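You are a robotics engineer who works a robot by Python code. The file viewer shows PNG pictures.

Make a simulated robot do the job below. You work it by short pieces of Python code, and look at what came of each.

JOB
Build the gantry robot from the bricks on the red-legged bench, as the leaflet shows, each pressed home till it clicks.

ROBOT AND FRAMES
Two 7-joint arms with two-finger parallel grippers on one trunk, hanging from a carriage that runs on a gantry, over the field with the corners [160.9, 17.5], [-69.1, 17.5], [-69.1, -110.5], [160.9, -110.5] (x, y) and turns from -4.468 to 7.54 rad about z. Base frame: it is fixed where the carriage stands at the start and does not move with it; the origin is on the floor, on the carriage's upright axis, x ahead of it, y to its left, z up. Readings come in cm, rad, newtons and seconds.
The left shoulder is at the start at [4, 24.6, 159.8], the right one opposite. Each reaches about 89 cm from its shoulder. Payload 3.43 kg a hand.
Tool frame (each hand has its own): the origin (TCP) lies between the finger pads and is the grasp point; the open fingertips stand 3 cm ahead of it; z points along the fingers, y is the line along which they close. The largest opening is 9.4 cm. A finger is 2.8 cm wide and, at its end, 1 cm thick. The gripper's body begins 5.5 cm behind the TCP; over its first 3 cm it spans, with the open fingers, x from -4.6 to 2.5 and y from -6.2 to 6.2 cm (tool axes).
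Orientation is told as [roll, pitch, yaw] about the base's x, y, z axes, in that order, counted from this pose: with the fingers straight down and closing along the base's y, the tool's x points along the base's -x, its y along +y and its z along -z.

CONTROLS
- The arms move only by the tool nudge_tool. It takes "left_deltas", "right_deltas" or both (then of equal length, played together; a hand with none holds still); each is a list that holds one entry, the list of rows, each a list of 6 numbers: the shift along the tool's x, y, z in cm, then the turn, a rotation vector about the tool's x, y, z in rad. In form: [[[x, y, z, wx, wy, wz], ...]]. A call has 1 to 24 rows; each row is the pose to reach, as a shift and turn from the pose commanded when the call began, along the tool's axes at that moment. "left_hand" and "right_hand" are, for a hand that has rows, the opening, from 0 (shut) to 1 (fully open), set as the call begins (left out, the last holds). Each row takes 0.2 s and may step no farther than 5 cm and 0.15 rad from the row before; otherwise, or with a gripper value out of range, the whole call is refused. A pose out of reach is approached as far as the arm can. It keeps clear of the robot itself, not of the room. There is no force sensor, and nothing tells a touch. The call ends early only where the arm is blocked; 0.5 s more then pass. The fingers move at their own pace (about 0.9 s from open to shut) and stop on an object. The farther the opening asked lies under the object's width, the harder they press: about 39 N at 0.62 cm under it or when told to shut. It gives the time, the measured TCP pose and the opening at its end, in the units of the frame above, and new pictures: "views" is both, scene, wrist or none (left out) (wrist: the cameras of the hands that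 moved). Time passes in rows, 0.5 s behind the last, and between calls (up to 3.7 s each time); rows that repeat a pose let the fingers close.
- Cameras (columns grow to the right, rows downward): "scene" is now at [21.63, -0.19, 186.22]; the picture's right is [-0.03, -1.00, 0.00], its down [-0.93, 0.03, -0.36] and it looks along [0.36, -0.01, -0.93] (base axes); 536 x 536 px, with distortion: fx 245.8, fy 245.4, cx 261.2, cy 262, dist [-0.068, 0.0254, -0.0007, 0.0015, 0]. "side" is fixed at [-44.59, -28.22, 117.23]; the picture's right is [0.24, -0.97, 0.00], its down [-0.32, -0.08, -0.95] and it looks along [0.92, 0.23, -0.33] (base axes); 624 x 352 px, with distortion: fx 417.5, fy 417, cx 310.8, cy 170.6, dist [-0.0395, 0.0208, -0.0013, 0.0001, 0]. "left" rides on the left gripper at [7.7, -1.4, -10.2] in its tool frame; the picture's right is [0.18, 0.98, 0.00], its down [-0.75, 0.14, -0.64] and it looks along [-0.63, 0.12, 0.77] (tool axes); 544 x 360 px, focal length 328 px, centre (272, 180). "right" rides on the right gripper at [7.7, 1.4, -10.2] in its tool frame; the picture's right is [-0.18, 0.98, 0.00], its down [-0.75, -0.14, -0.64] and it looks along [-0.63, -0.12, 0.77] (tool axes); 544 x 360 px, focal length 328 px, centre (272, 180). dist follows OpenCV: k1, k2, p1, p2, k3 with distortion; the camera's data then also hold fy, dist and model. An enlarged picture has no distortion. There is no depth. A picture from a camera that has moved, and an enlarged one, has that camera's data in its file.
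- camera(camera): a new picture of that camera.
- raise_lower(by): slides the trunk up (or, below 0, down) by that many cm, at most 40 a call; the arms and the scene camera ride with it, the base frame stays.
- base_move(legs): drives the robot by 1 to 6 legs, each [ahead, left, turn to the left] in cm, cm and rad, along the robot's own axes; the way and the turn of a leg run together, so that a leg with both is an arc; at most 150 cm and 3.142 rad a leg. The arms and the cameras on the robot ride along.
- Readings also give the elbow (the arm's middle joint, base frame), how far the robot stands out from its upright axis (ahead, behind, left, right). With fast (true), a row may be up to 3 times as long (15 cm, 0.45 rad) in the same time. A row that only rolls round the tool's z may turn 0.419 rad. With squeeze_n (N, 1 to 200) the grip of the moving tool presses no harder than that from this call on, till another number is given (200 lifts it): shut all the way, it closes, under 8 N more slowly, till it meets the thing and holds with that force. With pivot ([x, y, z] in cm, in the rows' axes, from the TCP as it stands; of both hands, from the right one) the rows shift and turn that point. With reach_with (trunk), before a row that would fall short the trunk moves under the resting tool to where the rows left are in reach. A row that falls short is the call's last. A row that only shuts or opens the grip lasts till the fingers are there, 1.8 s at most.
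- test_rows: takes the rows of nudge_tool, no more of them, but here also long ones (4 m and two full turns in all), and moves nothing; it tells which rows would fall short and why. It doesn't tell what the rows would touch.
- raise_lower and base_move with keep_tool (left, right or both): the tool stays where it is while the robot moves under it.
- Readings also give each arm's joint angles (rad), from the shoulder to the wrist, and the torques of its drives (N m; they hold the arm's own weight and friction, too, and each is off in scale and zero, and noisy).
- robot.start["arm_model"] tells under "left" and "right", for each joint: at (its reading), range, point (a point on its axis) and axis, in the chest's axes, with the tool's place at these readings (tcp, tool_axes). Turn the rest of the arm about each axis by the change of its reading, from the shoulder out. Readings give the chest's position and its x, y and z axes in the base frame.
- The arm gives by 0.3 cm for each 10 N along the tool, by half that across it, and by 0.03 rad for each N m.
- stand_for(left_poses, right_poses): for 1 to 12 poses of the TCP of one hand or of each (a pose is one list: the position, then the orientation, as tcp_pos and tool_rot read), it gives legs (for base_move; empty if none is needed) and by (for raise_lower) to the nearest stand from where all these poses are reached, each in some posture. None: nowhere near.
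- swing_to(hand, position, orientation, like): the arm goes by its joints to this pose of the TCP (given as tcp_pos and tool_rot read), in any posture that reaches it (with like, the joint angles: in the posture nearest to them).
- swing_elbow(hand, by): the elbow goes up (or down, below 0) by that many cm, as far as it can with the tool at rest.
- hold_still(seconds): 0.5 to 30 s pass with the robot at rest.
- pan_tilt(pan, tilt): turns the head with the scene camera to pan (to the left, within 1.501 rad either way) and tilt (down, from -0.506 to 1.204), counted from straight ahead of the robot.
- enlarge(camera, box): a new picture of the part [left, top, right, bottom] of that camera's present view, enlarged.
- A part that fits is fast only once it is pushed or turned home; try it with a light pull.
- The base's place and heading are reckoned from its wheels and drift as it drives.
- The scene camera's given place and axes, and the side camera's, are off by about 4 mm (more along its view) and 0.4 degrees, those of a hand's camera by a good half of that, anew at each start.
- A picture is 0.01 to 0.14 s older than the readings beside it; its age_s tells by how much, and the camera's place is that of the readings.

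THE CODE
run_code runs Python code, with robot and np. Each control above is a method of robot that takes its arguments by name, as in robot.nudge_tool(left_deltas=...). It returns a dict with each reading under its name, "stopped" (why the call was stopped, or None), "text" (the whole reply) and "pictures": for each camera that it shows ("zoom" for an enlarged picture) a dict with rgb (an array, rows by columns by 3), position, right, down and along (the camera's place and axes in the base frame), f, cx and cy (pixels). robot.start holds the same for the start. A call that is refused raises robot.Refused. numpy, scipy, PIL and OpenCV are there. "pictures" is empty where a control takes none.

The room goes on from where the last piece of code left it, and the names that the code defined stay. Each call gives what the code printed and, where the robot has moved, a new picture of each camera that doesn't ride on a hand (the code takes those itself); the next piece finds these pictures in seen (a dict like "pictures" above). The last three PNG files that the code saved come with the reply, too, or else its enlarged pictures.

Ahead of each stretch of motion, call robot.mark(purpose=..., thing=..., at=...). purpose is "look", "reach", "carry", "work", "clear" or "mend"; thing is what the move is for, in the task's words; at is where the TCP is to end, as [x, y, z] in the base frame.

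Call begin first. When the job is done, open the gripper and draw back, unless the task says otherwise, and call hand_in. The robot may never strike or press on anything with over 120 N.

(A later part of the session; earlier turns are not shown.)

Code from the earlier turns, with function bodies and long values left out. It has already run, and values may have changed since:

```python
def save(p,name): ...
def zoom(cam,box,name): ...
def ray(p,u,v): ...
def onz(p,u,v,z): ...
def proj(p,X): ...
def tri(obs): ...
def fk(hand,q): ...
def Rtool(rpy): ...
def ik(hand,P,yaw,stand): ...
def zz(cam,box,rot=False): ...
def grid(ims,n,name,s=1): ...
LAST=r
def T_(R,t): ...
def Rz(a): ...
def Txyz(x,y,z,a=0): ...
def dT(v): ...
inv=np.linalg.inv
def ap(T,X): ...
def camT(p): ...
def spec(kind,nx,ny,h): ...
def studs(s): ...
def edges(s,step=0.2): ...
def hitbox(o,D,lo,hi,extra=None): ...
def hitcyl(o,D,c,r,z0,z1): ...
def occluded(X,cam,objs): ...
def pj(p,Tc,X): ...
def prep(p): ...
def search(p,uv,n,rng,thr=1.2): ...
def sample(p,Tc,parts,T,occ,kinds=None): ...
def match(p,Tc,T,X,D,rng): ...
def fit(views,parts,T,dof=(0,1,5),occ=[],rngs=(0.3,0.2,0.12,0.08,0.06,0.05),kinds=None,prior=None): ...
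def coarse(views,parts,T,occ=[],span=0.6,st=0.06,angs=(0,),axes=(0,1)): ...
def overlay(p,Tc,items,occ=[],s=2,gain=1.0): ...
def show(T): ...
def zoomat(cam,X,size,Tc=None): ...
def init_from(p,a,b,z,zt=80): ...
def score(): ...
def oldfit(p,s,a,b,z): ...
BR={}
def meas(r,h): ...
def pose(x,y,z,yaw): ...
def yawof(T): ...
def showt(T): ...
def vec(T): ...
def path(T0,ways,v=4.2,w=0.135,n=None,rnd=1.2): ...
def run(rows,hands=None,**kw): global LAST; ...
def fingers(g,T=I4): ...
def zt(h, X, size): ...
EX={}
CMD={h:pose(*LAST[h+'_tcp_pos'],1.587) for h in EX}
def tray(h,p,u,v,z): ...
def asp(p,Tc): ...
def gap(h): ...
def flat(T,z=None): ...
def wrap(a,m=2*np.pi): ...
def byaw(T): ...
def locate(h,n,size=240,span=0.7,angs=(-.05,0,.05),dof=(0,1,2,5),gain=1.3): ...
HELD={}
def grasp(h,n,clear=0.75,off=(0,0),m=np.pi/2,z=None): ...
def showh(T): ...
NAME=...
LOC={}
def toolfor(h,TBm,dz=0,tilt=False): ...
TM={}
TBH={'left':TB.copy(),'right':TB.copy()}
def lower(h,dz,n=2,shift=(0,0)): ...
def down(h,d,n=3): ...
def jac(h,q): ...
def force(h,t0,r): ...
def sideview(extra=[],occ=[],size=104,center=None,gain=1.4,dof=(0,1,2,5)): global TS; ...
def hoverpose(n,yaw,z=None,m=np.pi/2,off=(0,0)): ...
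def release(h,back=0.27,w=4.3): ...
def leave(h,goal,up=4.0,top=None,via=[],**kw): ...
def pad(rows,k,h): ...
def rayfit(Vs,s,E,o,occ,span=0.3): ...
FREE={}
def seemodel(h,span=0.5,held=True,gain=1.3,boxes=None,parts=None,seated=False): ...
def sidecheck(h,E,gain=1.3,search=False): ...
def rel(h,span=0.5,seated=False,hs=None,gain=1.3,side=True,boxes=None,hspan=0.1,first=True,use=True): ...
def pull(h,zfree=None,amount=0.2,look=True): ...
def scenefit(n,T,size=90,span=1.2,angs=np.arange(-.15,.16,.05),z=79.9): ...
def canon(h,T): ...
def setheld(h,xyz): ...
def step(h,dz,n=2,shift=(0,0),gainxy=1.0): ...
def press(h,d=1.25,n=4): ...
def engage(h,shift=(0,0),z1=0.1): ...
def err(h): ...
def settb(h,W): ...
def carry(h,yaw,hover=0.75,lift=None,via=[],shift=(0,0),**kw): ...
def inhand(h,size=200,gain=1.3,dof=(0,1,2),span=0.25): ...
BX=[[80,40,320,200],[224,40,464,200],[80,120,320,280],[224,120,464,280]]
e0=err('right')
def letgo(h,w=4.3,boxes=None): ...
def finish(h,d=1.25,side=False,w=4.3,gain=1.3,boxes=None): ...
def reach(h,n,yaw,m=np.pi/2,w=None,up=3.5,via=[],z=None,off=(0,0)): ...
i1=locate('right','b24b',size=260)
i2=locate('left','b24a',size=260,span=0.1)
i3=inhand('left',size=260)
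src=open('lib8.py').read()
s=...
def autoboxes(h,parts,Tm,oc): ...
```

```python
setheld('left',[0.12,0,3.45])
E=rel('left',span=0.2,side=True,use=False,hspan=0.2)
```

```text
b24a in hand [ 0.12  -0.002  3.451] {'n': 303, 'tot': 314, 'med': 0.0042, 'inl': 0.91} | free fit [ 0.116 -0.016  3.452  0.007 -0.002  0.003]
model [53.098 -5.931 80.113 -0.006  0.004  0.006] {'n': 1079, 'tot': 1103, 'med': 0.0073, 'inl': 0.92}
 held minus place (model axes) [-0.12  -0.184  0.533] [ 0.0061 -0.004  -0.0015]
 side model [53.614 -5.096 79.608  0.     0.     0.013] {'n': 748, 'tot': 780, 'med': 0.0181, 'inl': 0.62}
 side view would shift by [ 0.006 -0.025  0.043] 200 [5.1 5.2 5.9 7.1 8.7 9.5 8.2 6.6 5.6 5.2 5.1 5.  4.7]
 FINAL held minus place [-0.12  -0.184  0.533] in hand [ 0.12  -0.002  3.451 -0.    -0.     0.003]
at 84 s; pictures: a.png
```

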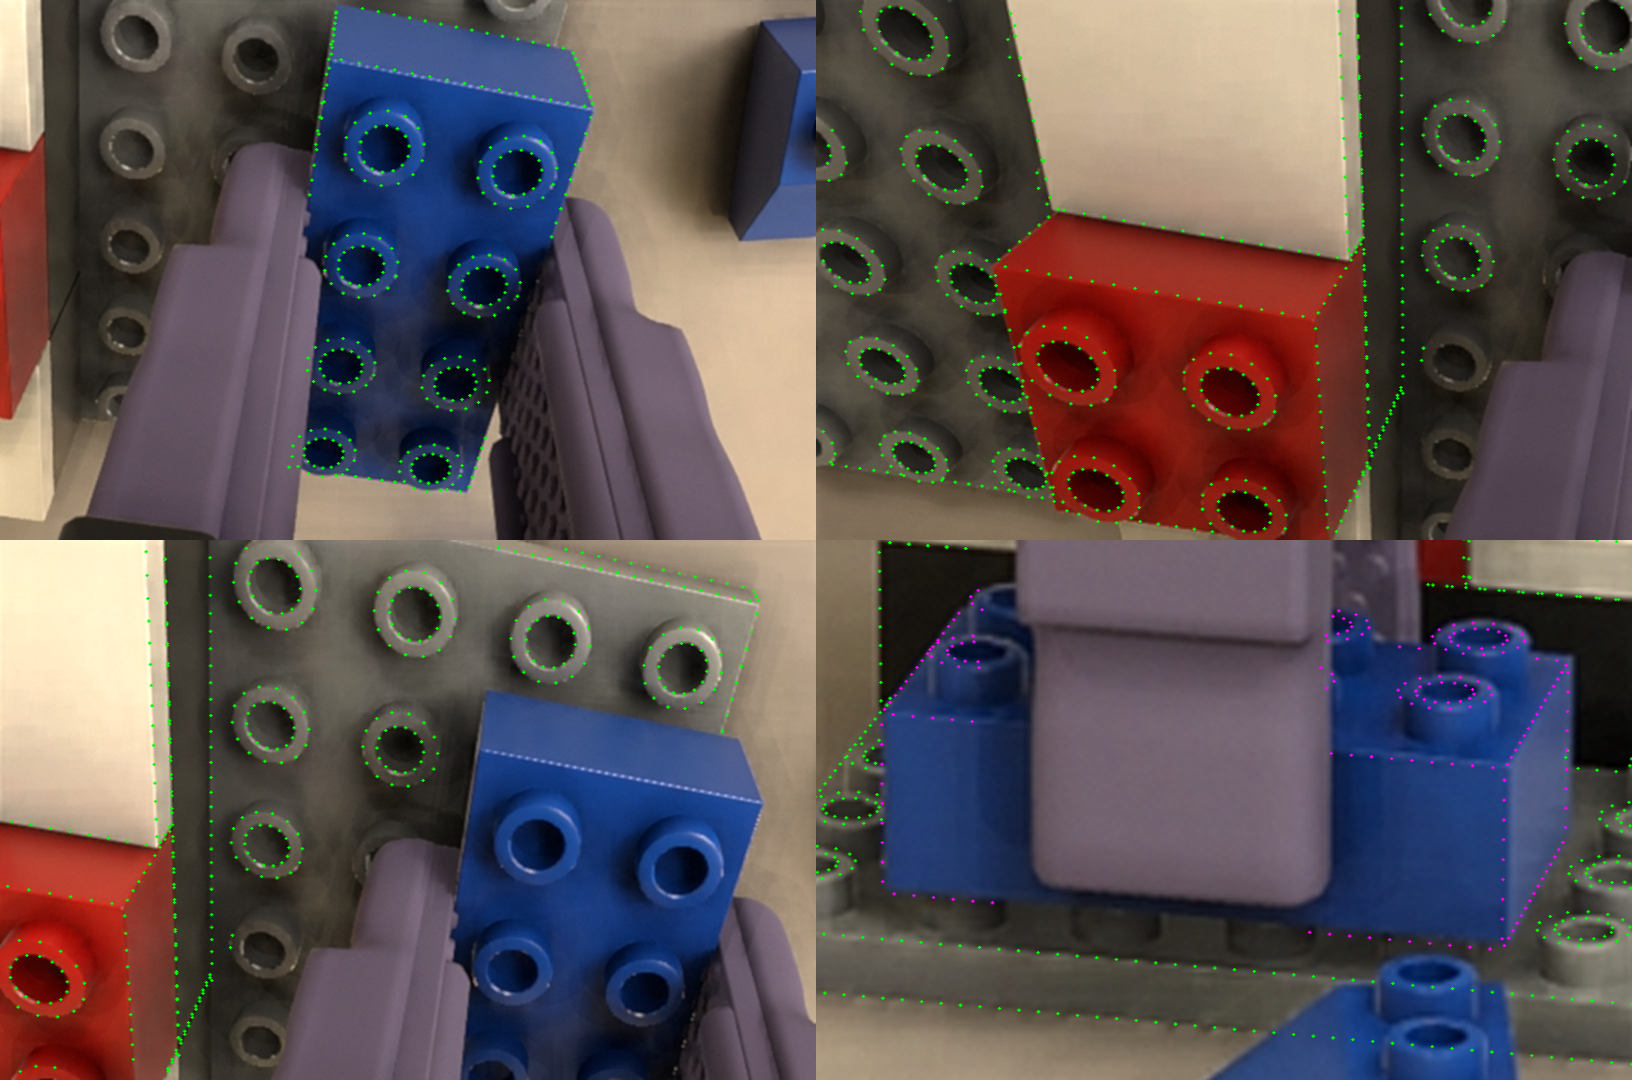

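```python
setheld('left',[0.135,-0.004,3.425])
robot.mark(purpose='mend',thing=NAME['b24a'],at=[float(v) for v in toolfor('left',CMD['left']@TM['left'])[:3,3]])
step('left',0.53,n=1)
E=rel('left',span=0.15,first=False,side=False)
assert abs(err('left')[:2]).max()<0.12
step('left',0.1,n=2)
E=rel('left',span=0.15,first=False,side=True)
```

```text
step [ 0.116  0.199 -0.03 ] 0.0015
left t 84.4 at [46.58  -5.91  84.82   0.001  0.003  1.584] err [-0.118 -0.083  0.087 -0.003  0.001  0.004] gap 3.04
force [-0.1 -0.2  1.3]
model [53.149 -5.893 80.022 -0.005  0.003  0.007] {'n': 1078, 'tot': 1096, 'med': 0.0076, 'inl': 0.92}
 held minus place (model axes) [-0.051 -0.03   0.624] [ 0.0053 -0.0034 -0.0011]
 slip in the fingers [-0.001 -0.002  0.   ] {'n': 307, 'tot': 313, 'med': 0.0054, 'inl': 0.9}
 FINAL held minus place [-0.051 -0.03   0.624] in hand [ 0.135 -0.004  3.425 -0.    -0.     0.003]
step [ 0.048  0.027 -0.524] 0.0011
left t 85.3 at [46.76  -5.78  84.45  -0.001  0.001  1.584] err [ 0.014  0.02   0.241 -0.001 -0.001  0.003] gap 3.04
force [-0.2  0.4 -5.9]
model [53.153 -5.907 79.792 -0.006  0.004  0.008] {'n': 1036, 'tot': 1060, 'med': 0.0075, 'inl': 0.91}
 held minus place (model axes) [-0.005  0.018  0.327] [ 0.0057 -0.0039 -0.0009]
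 slip in the fingers [-0.001 -0.002  0.   ] {'n': 307, 'tot': 313, 'med': 0.0055, 'inl': 0.91}
 side model [53.613 -5.003 79.629  0.     0.     0.012] {'n': 736, 'tot': 780, 'med': 0.0184, 'inl': 0.63}
 side view would shift by [ 0.002 -0.01   0.017] 201 [5.  4.9 5.3 6.1 7.4 8.8 8.8 7.1 6.1 5.3 5.3 5.5 5.5]
 FINAL held minus place [-0.005  0.018  0.327] in hand [ 0.135 -0.004  3.425 -0.    -0.     0.003]
at 85 s; pictures: scene, side, a.png
```

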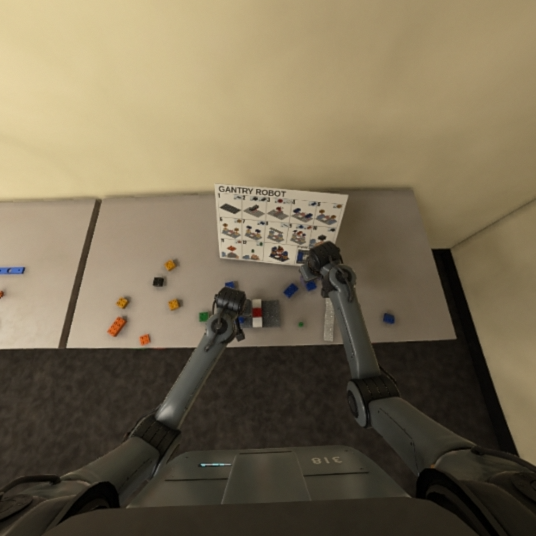

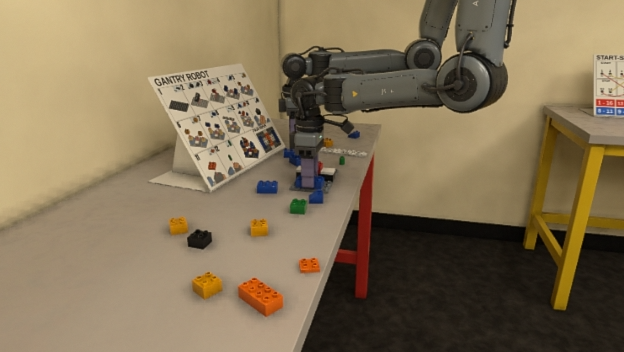

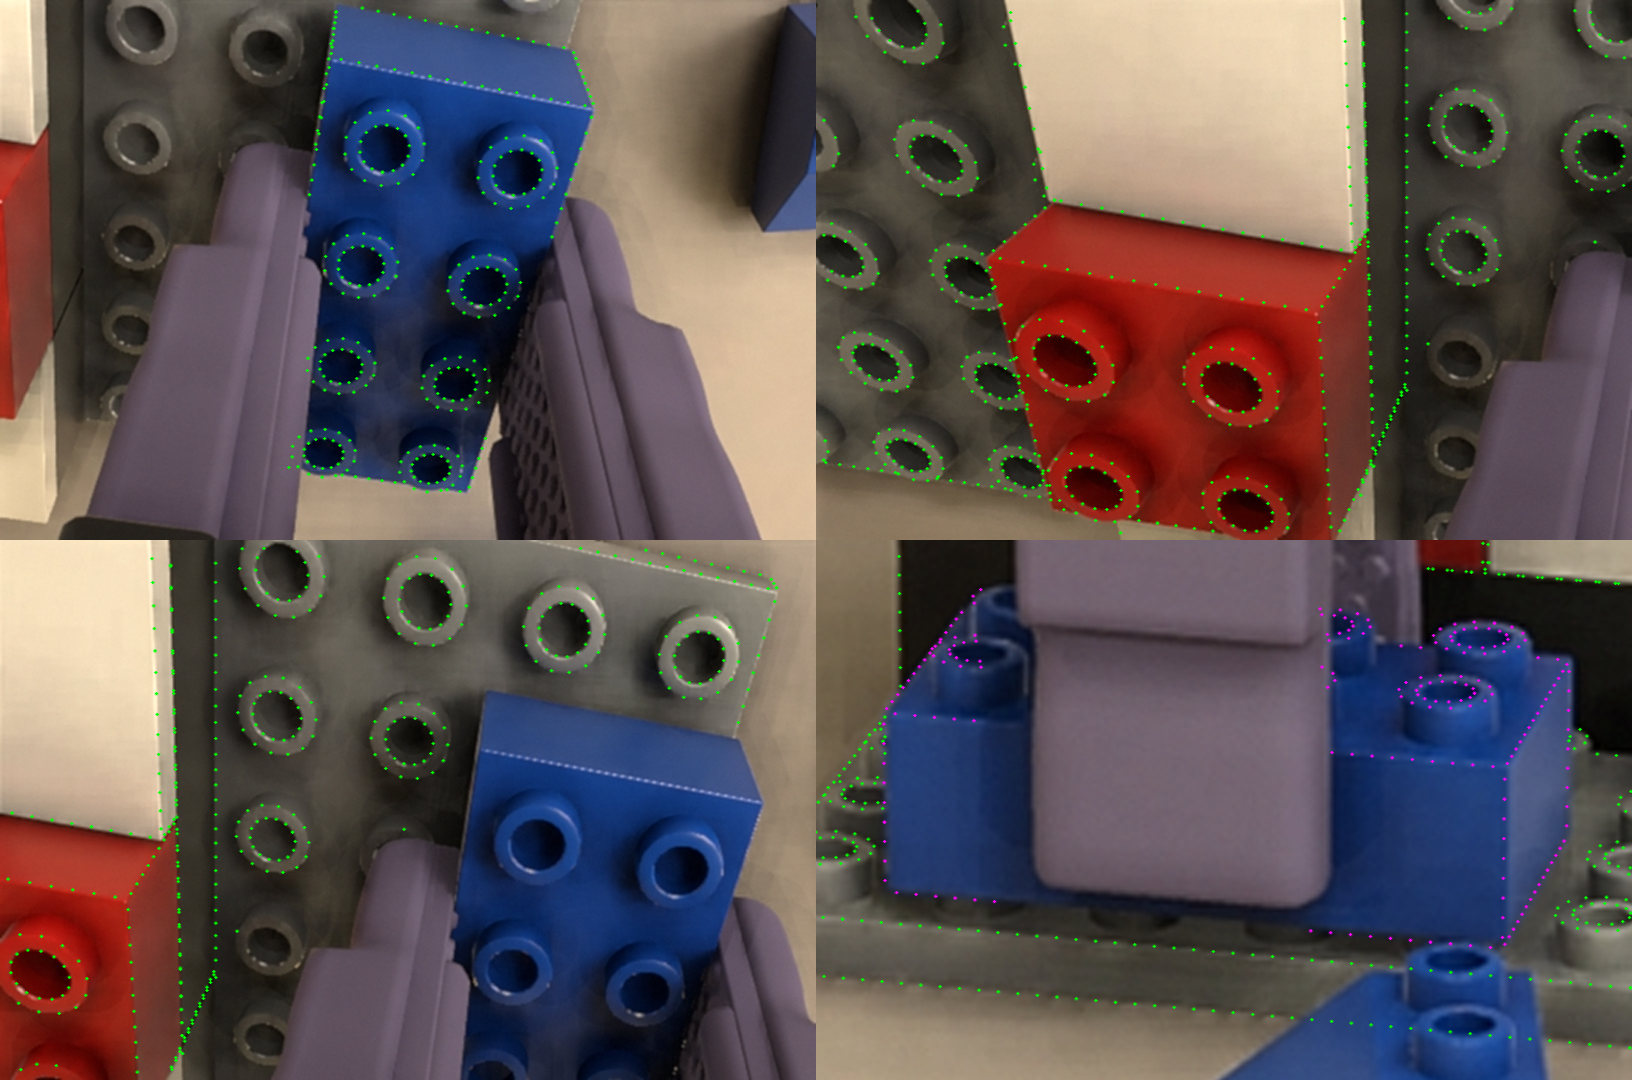

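```python
e0=err('left');press('left',1.5);rel('left',span=0.15,first=False,side=True);print('DROP',e0[2]-err('left')[2])
```

```text
left t 86.3 at [46.74  -5.69  84.08   0.001  0.003  1.584] err [-0.006  0.11   1.371 -0.003  0.001  0.003] gap 3.03
torques [2.36, -0.98, 0.16, -2.0, -0.3, 2.0, -0.01]
force [  8.3  -3.3 -34.8]
model [53.153 -5.907 78.642 -0.005  0.002  0.008] {'n': 1572, 'tot': 1614, 'med': 0.0076, 'inl': 0.9}
 held minus place (model axes) [-0.002  0.02  -0.014] [ 0.0049 -0.0024 -0.0009]
 slip in the fingers [-0.001 -0.003  0.   ] {'n': 282, 'tot': 288, 'med': 0.0048, 'inl': 0.92}
 side model [53.612 -4.971 79.631  0.     0.     0.014] {'n': 751, 'tot': 779, 'med': 0.0178, 'inl': 0.58}
 side view would shift by [ 0.002 -0.01   0.017] 185 [5.  4.9 4.9 5.7 7.1 8.8 8.9 7.1 5.8 4.8 4.7 4.6 4.5]
 FINAL held minus place [-0.002  0.02  -0.014] in hand [ 0.135 -0.004  3.425 -0.     0.     0.003]
DROP 0.3401726003864254
at 86 s; pictures: scene, side, a.png
```

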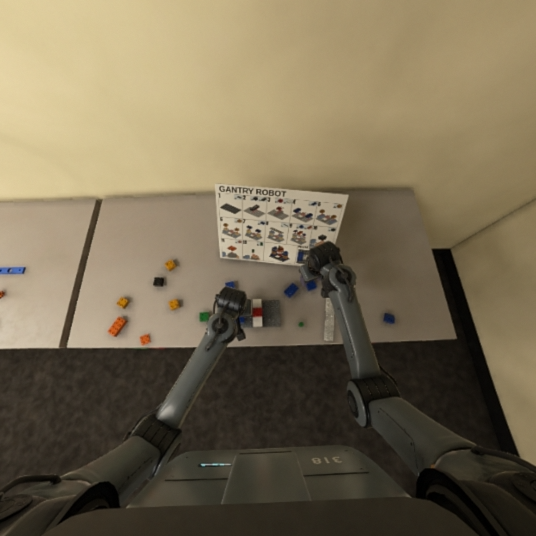

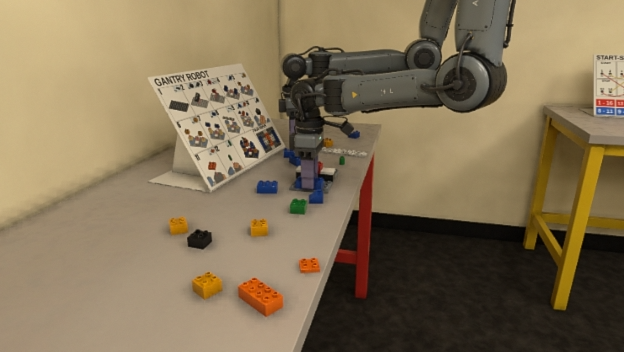

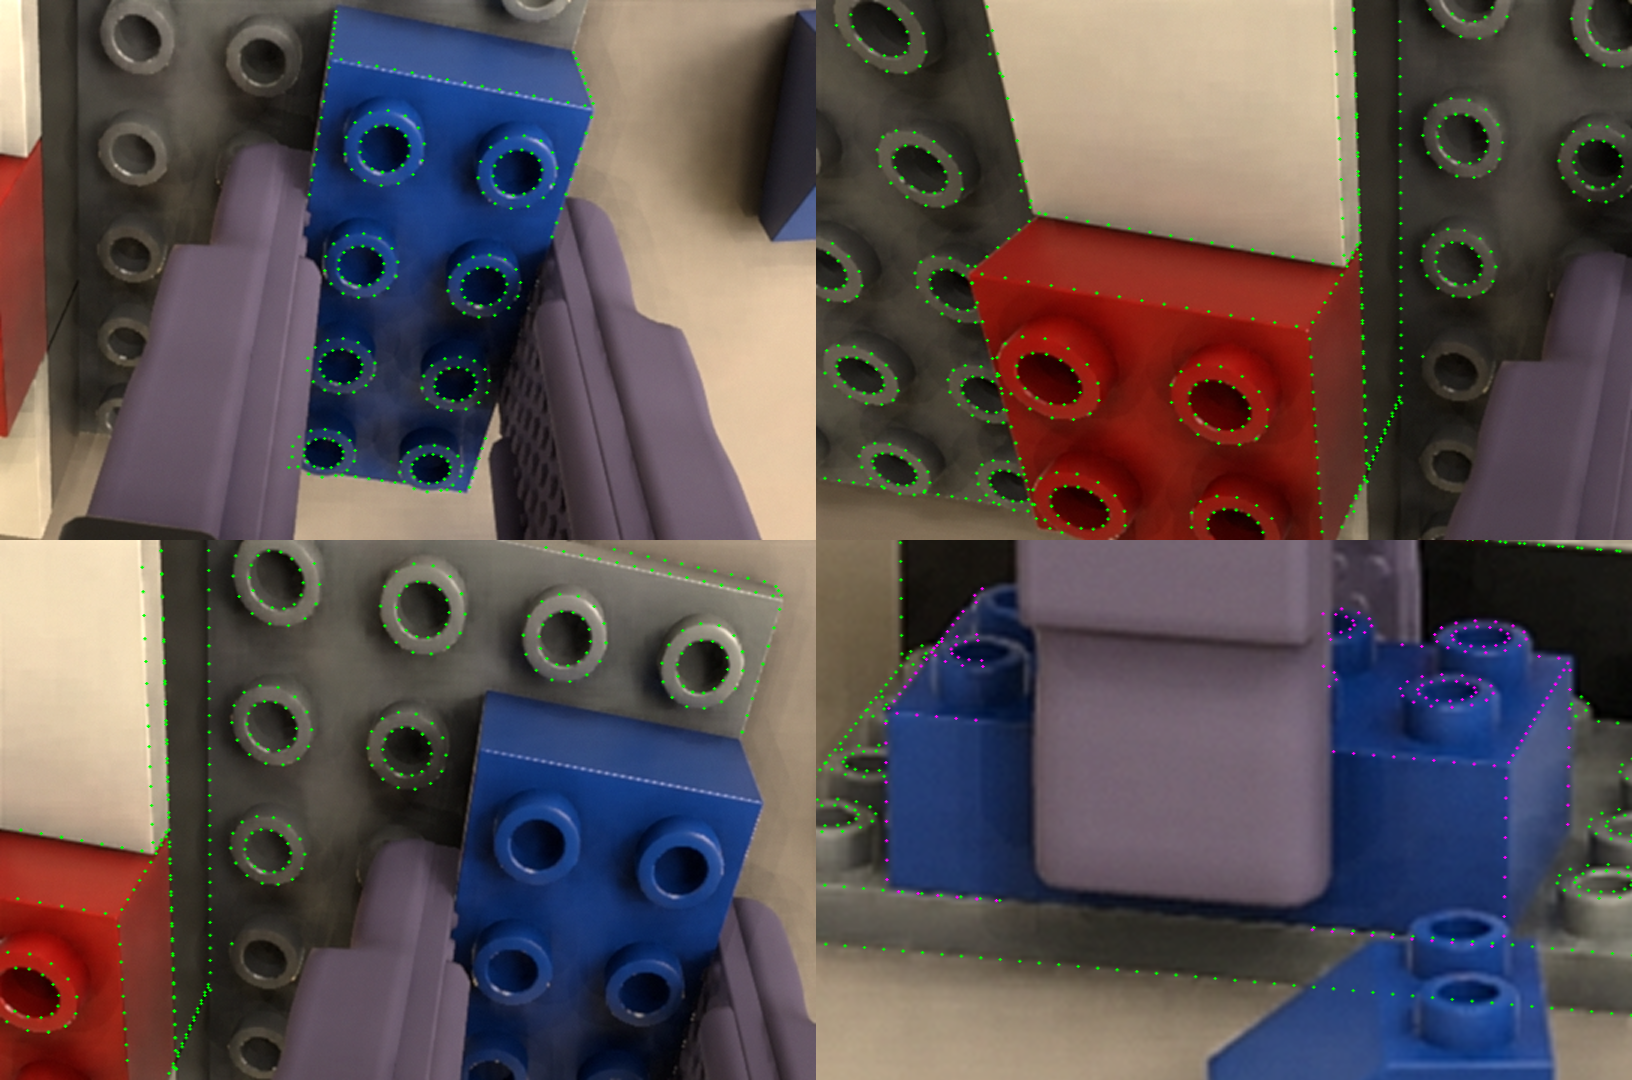

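```python
src=open('lib8.py').read()
s=src[src.index('def rel('):].replace("print(' slip in the fingers'","SLIP[h]=(np.linalg.norm(T[:3,3]-Th[:3,3]),info['inl']);print(' slip in the fingers'")
SLIP={};exec(s)
def seat(h,side=False,gain=1.3,shift=(0,0),dy=0.0):
    # from the hover: down to just over the studs, measure, then into the studs
    robot.mark(purpose='carry',thing=NAME[HELD[h][0]],at=[float(v) for v in toolfor(h,CMD[h]@TM[h])[:3,3]])
    step(h,0.57,shift=shift);rel(h,span=0.15,first=False,side=False,gain=gain)
    assert abs(err(h)[:2]).max()<0.2
    W=CMD[h]@TM[h];TBH[h]=flat(W);FREE[h]=LAST[h+'_joint torques'];R=[toolfor(h,W,z) for z in ((0.53,0.4,0.1) if abs(err(h)[:2]).max()>0.06 else (0.42,0.1))]
    print('engage',(R[-1][:3,3]-CMD[h][:3,3]).round(3));r=run({h:R});print('force',force(h,FREE[h],r))
    rel(h,span=0.15,first=False,side=side,gain=gain)
def finish(h,d=1.25,side=False,w=4.3,gain=1.3,boxes=None,tol=(0.045,0.055)):
    e0=err(h);assert e0[2]<0.385 and abs(e0[0])<tol[0] and abs(e0[1])<tol[1],('not engaged',e0)
    press(h,d);rel(h,span=0.15,first=False,side=side,gain=gain,boxes=boxes);e1=err(h);print('DROP',round(e0[2]-e1[2],3))
    assert e1[2]<0.06 and e0[2]-e1[2]>0.29 and SLIP[h][0]<0.035,'not home'
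    letgo(h,w,boxes)
letgo('left')
BR['y1'][:3,3]+=[0.1,0.1,0];print(show(BR['y1']))
reach('left','y1',1.9,w=4.6,up=3.5)
i1=locate('left','y1',size=200);i2=locate('right','b24b',size=260,span=0.1)
grasp('right','b24b',clear=0.8)
i3=inhand('right',size=260);grid([i1,i2,i3],2,'b.png')
carry('right',np.pi/2,hover=1.1)
E=rel('right',span=0.3,side=False)
seat('right')
```

```text
left t 87.2 at [46.77  -5.73  84.27   0.002  0.003  1.584] err [ 0.024  0.07  -0.019 -0.003  0.002  0.003] gap 3.03
torques [8.41, -4.3, -0.97, 8.5, 0.01, 0.17, 0.04]
model [53.152 -5.906 80.221 -0.005  0.002  0.008] {'n': 1550, 'tot': 1590, 'med': 0.0077, 'inl': 0.9}
 held minus place (model axes) [ 0.001 -0.001  0.001] [ 0.0001 -0.     -0.0001]
PULL: model moved in the hand by [-0.001  0.001 -0.001 -0.     0.     0.   ]
left t 87.8 at [46.73  -5.9   84.07   0.001  0.003  1.584] err [-0.016 -0.1   -0.02  -0.003  0.001  0.003] gap 3.04
left t 88.6 at [46.74  -5.9   84.08   0.001  0.003  1.584] err [-0.006 -0.1   -0.01  -0.003  0.001  0.003] gap 4.35
[22.441 -1.957 79.9    0.     0.     0.384]
to [22.441 -1.957 88.02   0.     0.     1.955]
left t 91.3 at [22.45  -2.01  88.02   0.001  0.     1.954] err [ 0.009 -0.053  0.    -0.     0.001 -0.001] gap 4.63
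y1 found [22.703 -1.845 80.161  0.     0.     0.385] {'n': 210, 'tot': 213, 'med': 0.0058, 'inl': 0.98} shift [0.26 0.11 0.26]
b24b found [72.642  5.702 80.12   0.     0.    -1.235] {'n': 384, 'tot': 389, 'med': 0.0089, 'inl': 0.94} shift [0.05 0.02 0.02]
right t 92.3 at [72.67   5.71  83.76   0.001  0.004  1.903] err [ 0.028  0.003 -0.14  -0.004 -0.    -0.004] gap 4.65
right t 93.3 at [72.67   5.71  83.77   0.001  0.004  1.903] err [ 0.028  0.003 -0.13  -0.004 -0.    -0.004] gap 3.04
b24b in hand [0.063 0.01  3.674] {'n': 298, 'tot': 304, 'med': 0.008, 'inl': 0.87} | free fit [ 0.007 -0.001  3.723  0.003 -0.012 -0.004]
right t 95.5 at [59.59  -5.79  85.5   -0.002  0.002  1.577] err [-0.031 -0.09  -0.112 -0.002 -0.002 -0.002] gap 3.04
b24b in hand [0.071 0.012 3.662] {'n': 292, 'tot': 302, 'med': 0.0063, 'inl': 0.88} | free fit [ 0.049  0.019  3.675 -0.003 -0.006 -0.003]
model [53.243 -5.819 80.192  0.001  0.002  0.012] {'n': 744, 'tot': 751, 'med': 0.0093, 'inl': 0.91}
 held minus place (model axes) [-0.036 -0.03   1.13 ] [-0.0005 -0.0019 -0.0043]
 FINAL held minus place [-0.036 -0.03   1.13 ] in hand [0.071 0.012 3.662 0.    0.    0.   ]
step [ 0.034  0.031 -0.561] 0.0043
right t 96.2 at [59.62  -5.81  84.93  -0.002  0.     1.586] err [-0.035 -0.141 -0.121  0.    -0.002  0.003] gap 3.04
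force [ 0.5  0.4 -1.3]
model [53.277 -5.751 80.169  0.     0.002  0.008] {'n': 988, 'tot': 1000, 'med': 0.0092, 'inl': 0.92}
 held minus place (model axes) [-0.036 -0.042  0.596] [-0.0002 -0.0024  0.0041]
 slip in the fingers [-0.001 -0.001  0.   ] {'n': 301, 'tot': 303, 'med': 0.0063, 'inl': 0.86}
 FINAL held minus place [-0.036 -0.042  0.596] in hand [0.071 0.012 3.662 0.    0.    0.   ]
engage [ 0.034  0.042 -0.496]
right t 96.7 at [59.71  -5.72  84.77  -0.002 -0.001  1.579] err [ 0.02  -0.093  0.215  0.001 -0.002 -0.   ] gap 3.04
force [ 2.7  0.8 -7.1]
model [53.285 -5.748 79.916  0.     0.002  0.011] {'n': 1062, 'tot': 1071, 'med': 0.0092, 'inl': 0.91}
 held minus place (model axes) [-0.008 -0.018  0.348] [-0.0002 -0.0016 -0.0023]
 slip in the fingers [-0.001 -0.002  0.   ] {'n': 301, 'tot': 303, 'med': 0.0067, 'inl': 0.86}
 FINAL held minus place [-0.008 -0.018  0.348] in hand [0.071 0.012 3.662 0.    0.    0.   ]
at 97 s; pictures: scene, side, b.png, a.png
```

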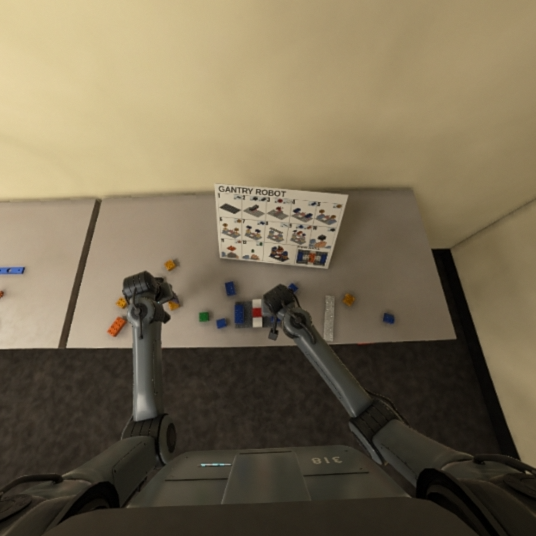

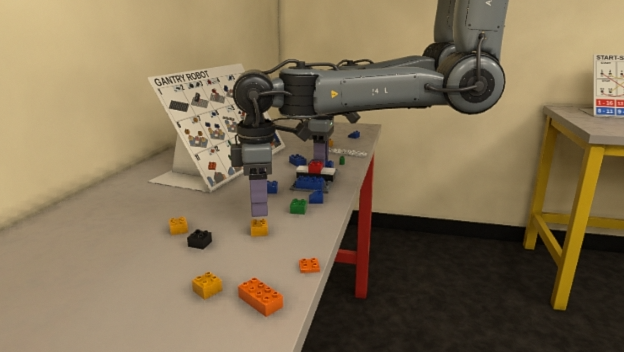

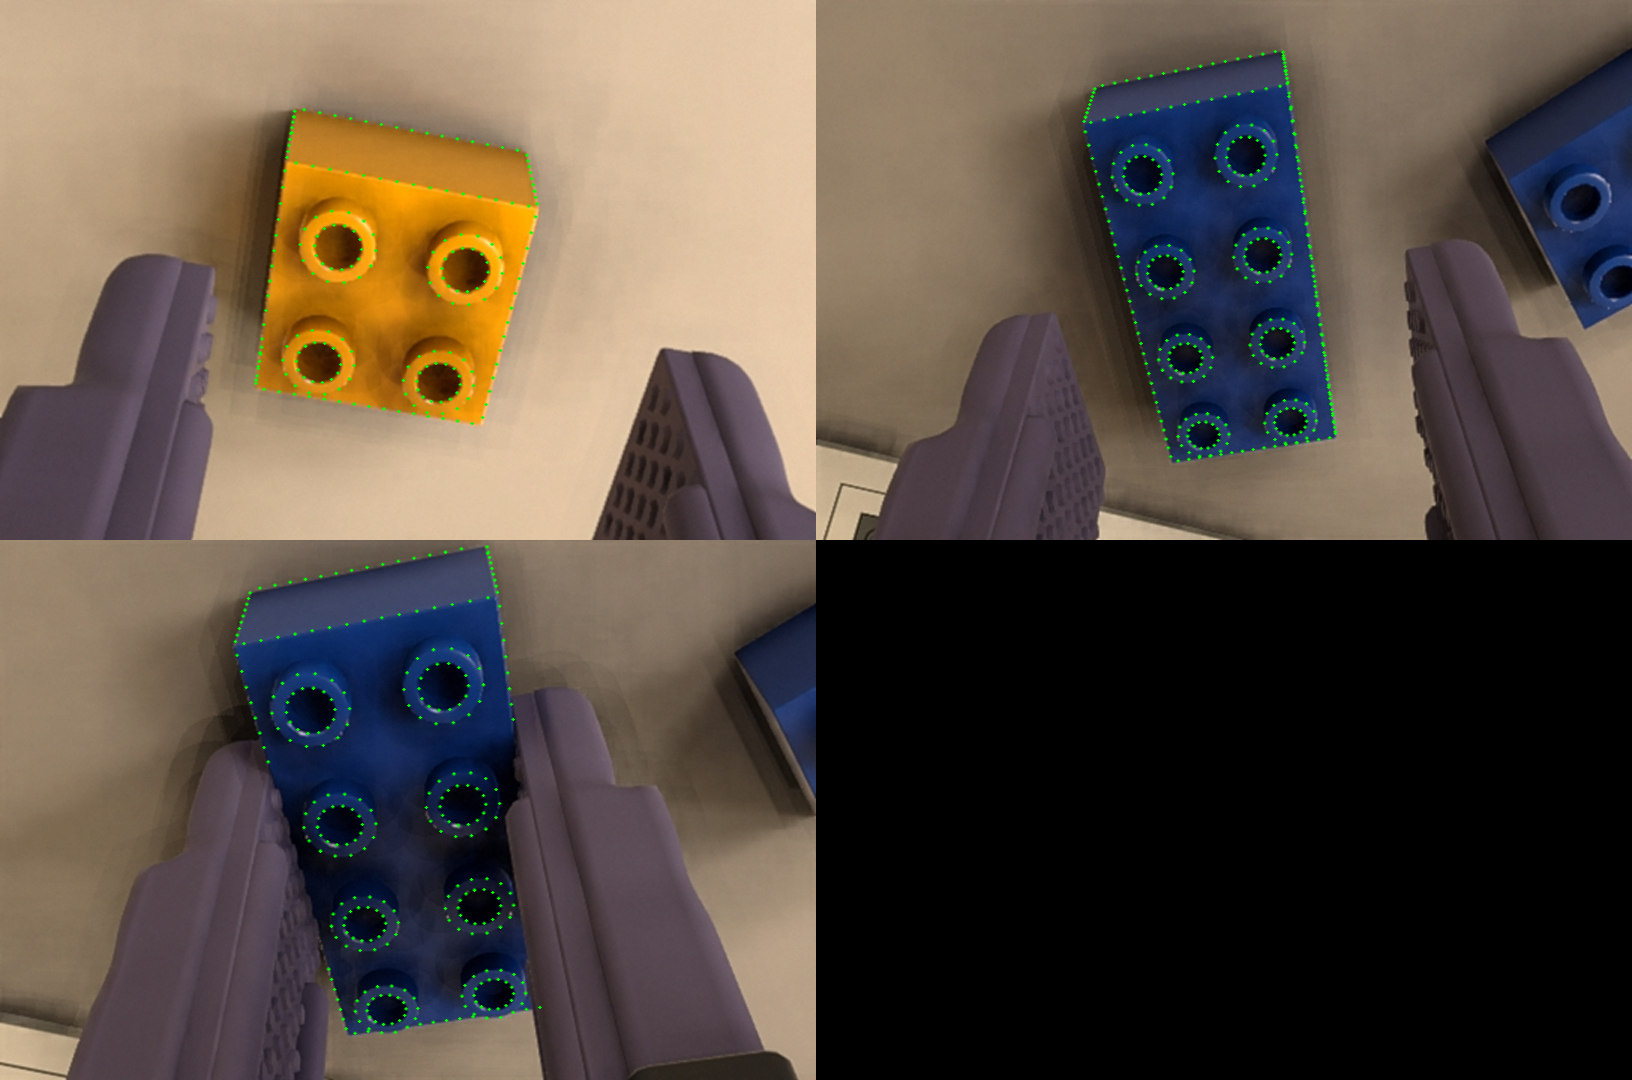

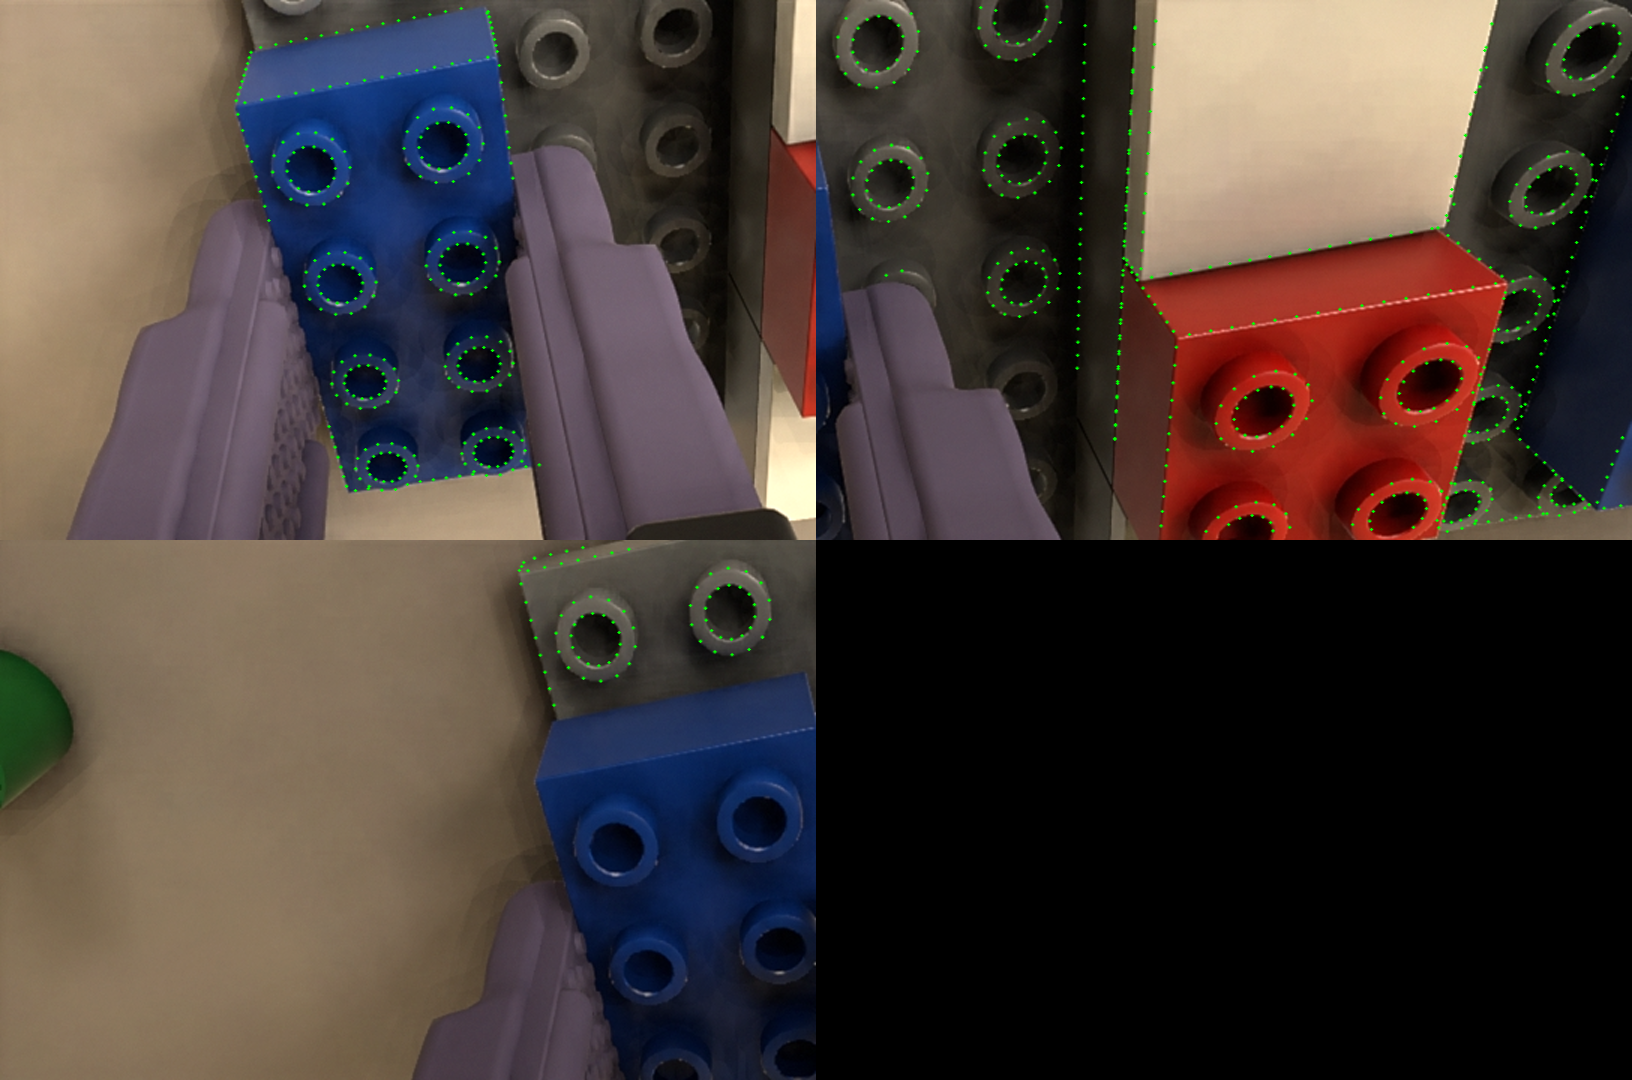

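```python
finish('right',d=1.5)
reach('right','y4',1.0,w=4.6,up=3.5)
i1=locate('right','y4',size=200);i2=locate('left','y1',size=200,span=0.1)
grasp('left','y1',clear=0.7)
i3=inhand('left',size=190,gain=1.1);grid([i1,i2,i3],2,'b.png')
carry('left',np.pi/2,hover=1.1)
E=rel('left',span=0.3,side=True,use=False,gain=1.1)
seat('left',side=True,gain=1.1)
```

```text
right t 97.7 at [59.63  -5.62  84.46   0.001  0.003  1.579] err [-0.06   0.007  1.405 -0.003  0.001 -0.   ] gap 3.04
torques [4.2, 1.29, 1.58, -1.67, 0.16, 2.33, 0.13]
force [ 11.8   3.7 -37.8]
model [53.287 -5.75  78.76   0.003 -0.     0.01 ] {'n': 849, 'tot': 858, 'med': 0.0082, 'inl': 0.92}
 held minus place (model axes) [-0.008 -0.011 -0.009] [-0.0026  0.0004 -0.0017]
 slip in the fingers [-0.004 -0.003  0.   ] {'n': 302, 'tot': 304, 'med': 0.0072, 'inl': 0.87}
 FINAL held minus place [-0.008 -0.011 -0.009] in hand [0.071 0.012 3.662 0.    0.    0.   ]
DROP 0.357
right t 98.5 at [59.73  -5.7   84.56  -0.004  0.001  1.58 ] err [ 0.04  -0.073 -0.105 -0.001 -0.004  0.001] gap 3.04
torques [9.85, -3.88, 0.57, 9.38, -0.15, 0.03, 0.04]
model [53.287 -5.749 80.371  0.003 -0.     0.01 ] {'n': 846, 'tot': 858, 'med': 0.0083, 'inl': 0.92}
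 held minus place (model axes) [ 0.001  0.    -0.002] [ 0.0001 -0.      0.0003]
PULL: model moved in the hand by [-0.001  0.001  0.002 -0.     0.    -0.   ]
right t 99.1 at [59.65  -5.68  84.47  -0.001  0.     1.578] err [-0.04  -0.053  0.007  0.    -0.001 -0.001] gap 3.04
right t 99.9 at [59.69  -5.69  84.49  -0.001  0.     1.578] err [ 0.    -0.063  0.027  0.    -0.001 -0.001] gap 4.33
to [86.399 -1.594 88.02   0.     0.     0.911]
right t 102.5 at [86.47  -1.7   87.79   0.    -0.001  0.911] err [ 0.071 -0.106 -0.23   0.001 -0.001 -0.   ] gap 4.65
y4 found [86.512 -1.528 80.26   0.     0.    -0.656] {'n': 209, 'tot': 209, 'med': 0.008, 'inl': 0.84} shift [0.11 0.07 0.36]
y1 found [22.664 -1.826 80.109  0.     0.     0.385] {'n': 212, 'tot': 216, 'med': 0.0053, 'inl': 0.96} shift [-0.03  0.01 -0.02]
left t 103.8 at [22.65  -1.94  83.82   0.001  0.     1.954] err [-0.013 -0.115  0.02  -0.     0.001 -0.001] gap 4.63
left t 104.9 at [22.62  -1.91  83.82   0.001  0.     1.954] err [-0.043 -0.085  0.02  -0.     0.001 -0.001] gap 3.06
y1 in hand [-0.011 -0.007  3.805] {'n': 168, 'tot': 172, 'med': 0.005, 'inl': 0.92} | free fit [-0.019 -0.012  3.806  0.003 -0.004  0.001]
left t 107.6 at [46.82  -5.84  87.46   0.001 -0.002  1.589] err [-0.001  0.072 -0.027  0.002  0.001  0.005] gap 3.06
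y1 in hand [ 0.001 -0.01   3.784] {'n': 169, 'tot': 172, 'med': 0.0046, 'inl': 0.91} | free fit [-0.001 -0.007  3.785 -0.001 -0.001 -0.   ]
model [53.268 -5.962 80.159 -0.01   0.     0.003] {'n': 2330, 'tot': 2346, 'med': 0.0092, 'inl': 0.87}
 held minus place (model axes) [-0.038  0.036  0.983] [ 0.0097 -0.0001  0.0065]
 side model [53.613 -5.049 79.699  0.     0.     0.012] {'n': 1198, 'tot': 1242, 'med': 0.0201, 'inl': 0.57}
 side view would shift by [ 0.005 -0.02   0.034] 78 [10.3 10.7 12.1 14.2 16.9 19.  17.5 14.  12.  11.1 10.5  9.7  9.4]
 FINAL held minus place [-0.038  0.036  0.983] in hand [ 0.001 -0.01   3.784  0.     0.     0.003]
step [ 0.038 -0.04  -0.413] -0.0065
left t 108.3 at [46.86  -5.9   86.97   0.001 -0.001  1.581] err [ 0.001  0.052 -0.104  0.001  0.001  0.004] gap 3.06
force [ 1.6 -0.7 -1.1]
model [53.332 -5.897 80.148 -0.009  0.     0.006] {'n': 1530, 'tot': 1540, 'med': 0.0087, 'inl': 0.88}
 held minus place (model axes) [-0.065 -0.044  0.58 ] [ 0.0087 -0.0002 -0.0027]
 slip in the fingers [-0.  0.  0.] {'n': 170, 'tot': 172, 'med': 0.006, 'inl': 0.85}
 FINAL held minus place [-0.065 -0.044  0.58 ] in hand [ 0.001 -0.01   3.784  0.     0.     0.003]
engage [ 0.064  0.04  -0.481]
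left t 109.1 at [46.87  -5.87  86.64   0.003 -0.003  1.581] err [-0.053  0.042  0.046  0.003  0.003  0.001] gap 3.06
force [ 2.3 -1.1 -7.6]
model [53.33  -5.924 79.97  -0.01  -0.001  0.009] {'n': 2781, 'tot': 2812, 'med': 0.0084, 'inl': 0.87}
 held minus place (model axes) [0.005 0.04  0.283] [ 0.0096  0.0005 -0.0027]
 slip in the fingers [-0.     0.001  0.   ] {'n': 170, 'tot': 172, 'med': 0.0051, 'inl': 0.84}
 side model [53.613 -5.09  79.719  0.     0.     0.012] {'n': 1128, 'tot': 1170, 'med': 0.02, 'inl': 0.57}
 side view would shift by [ 0.004 -0.02   0.034] 80 [ 9.6  9.9 11.  13.1 16.  17.9 16.4 12.7 10.9  9.9  9.6 10.  10.2]
 FINAL held minus place [0.005 0.04  0.283] in hand [ 0.001 -0.01   3.784  0.     0.     0.003]
at 109 s; pictures: scene, side, b.png, a.png
```

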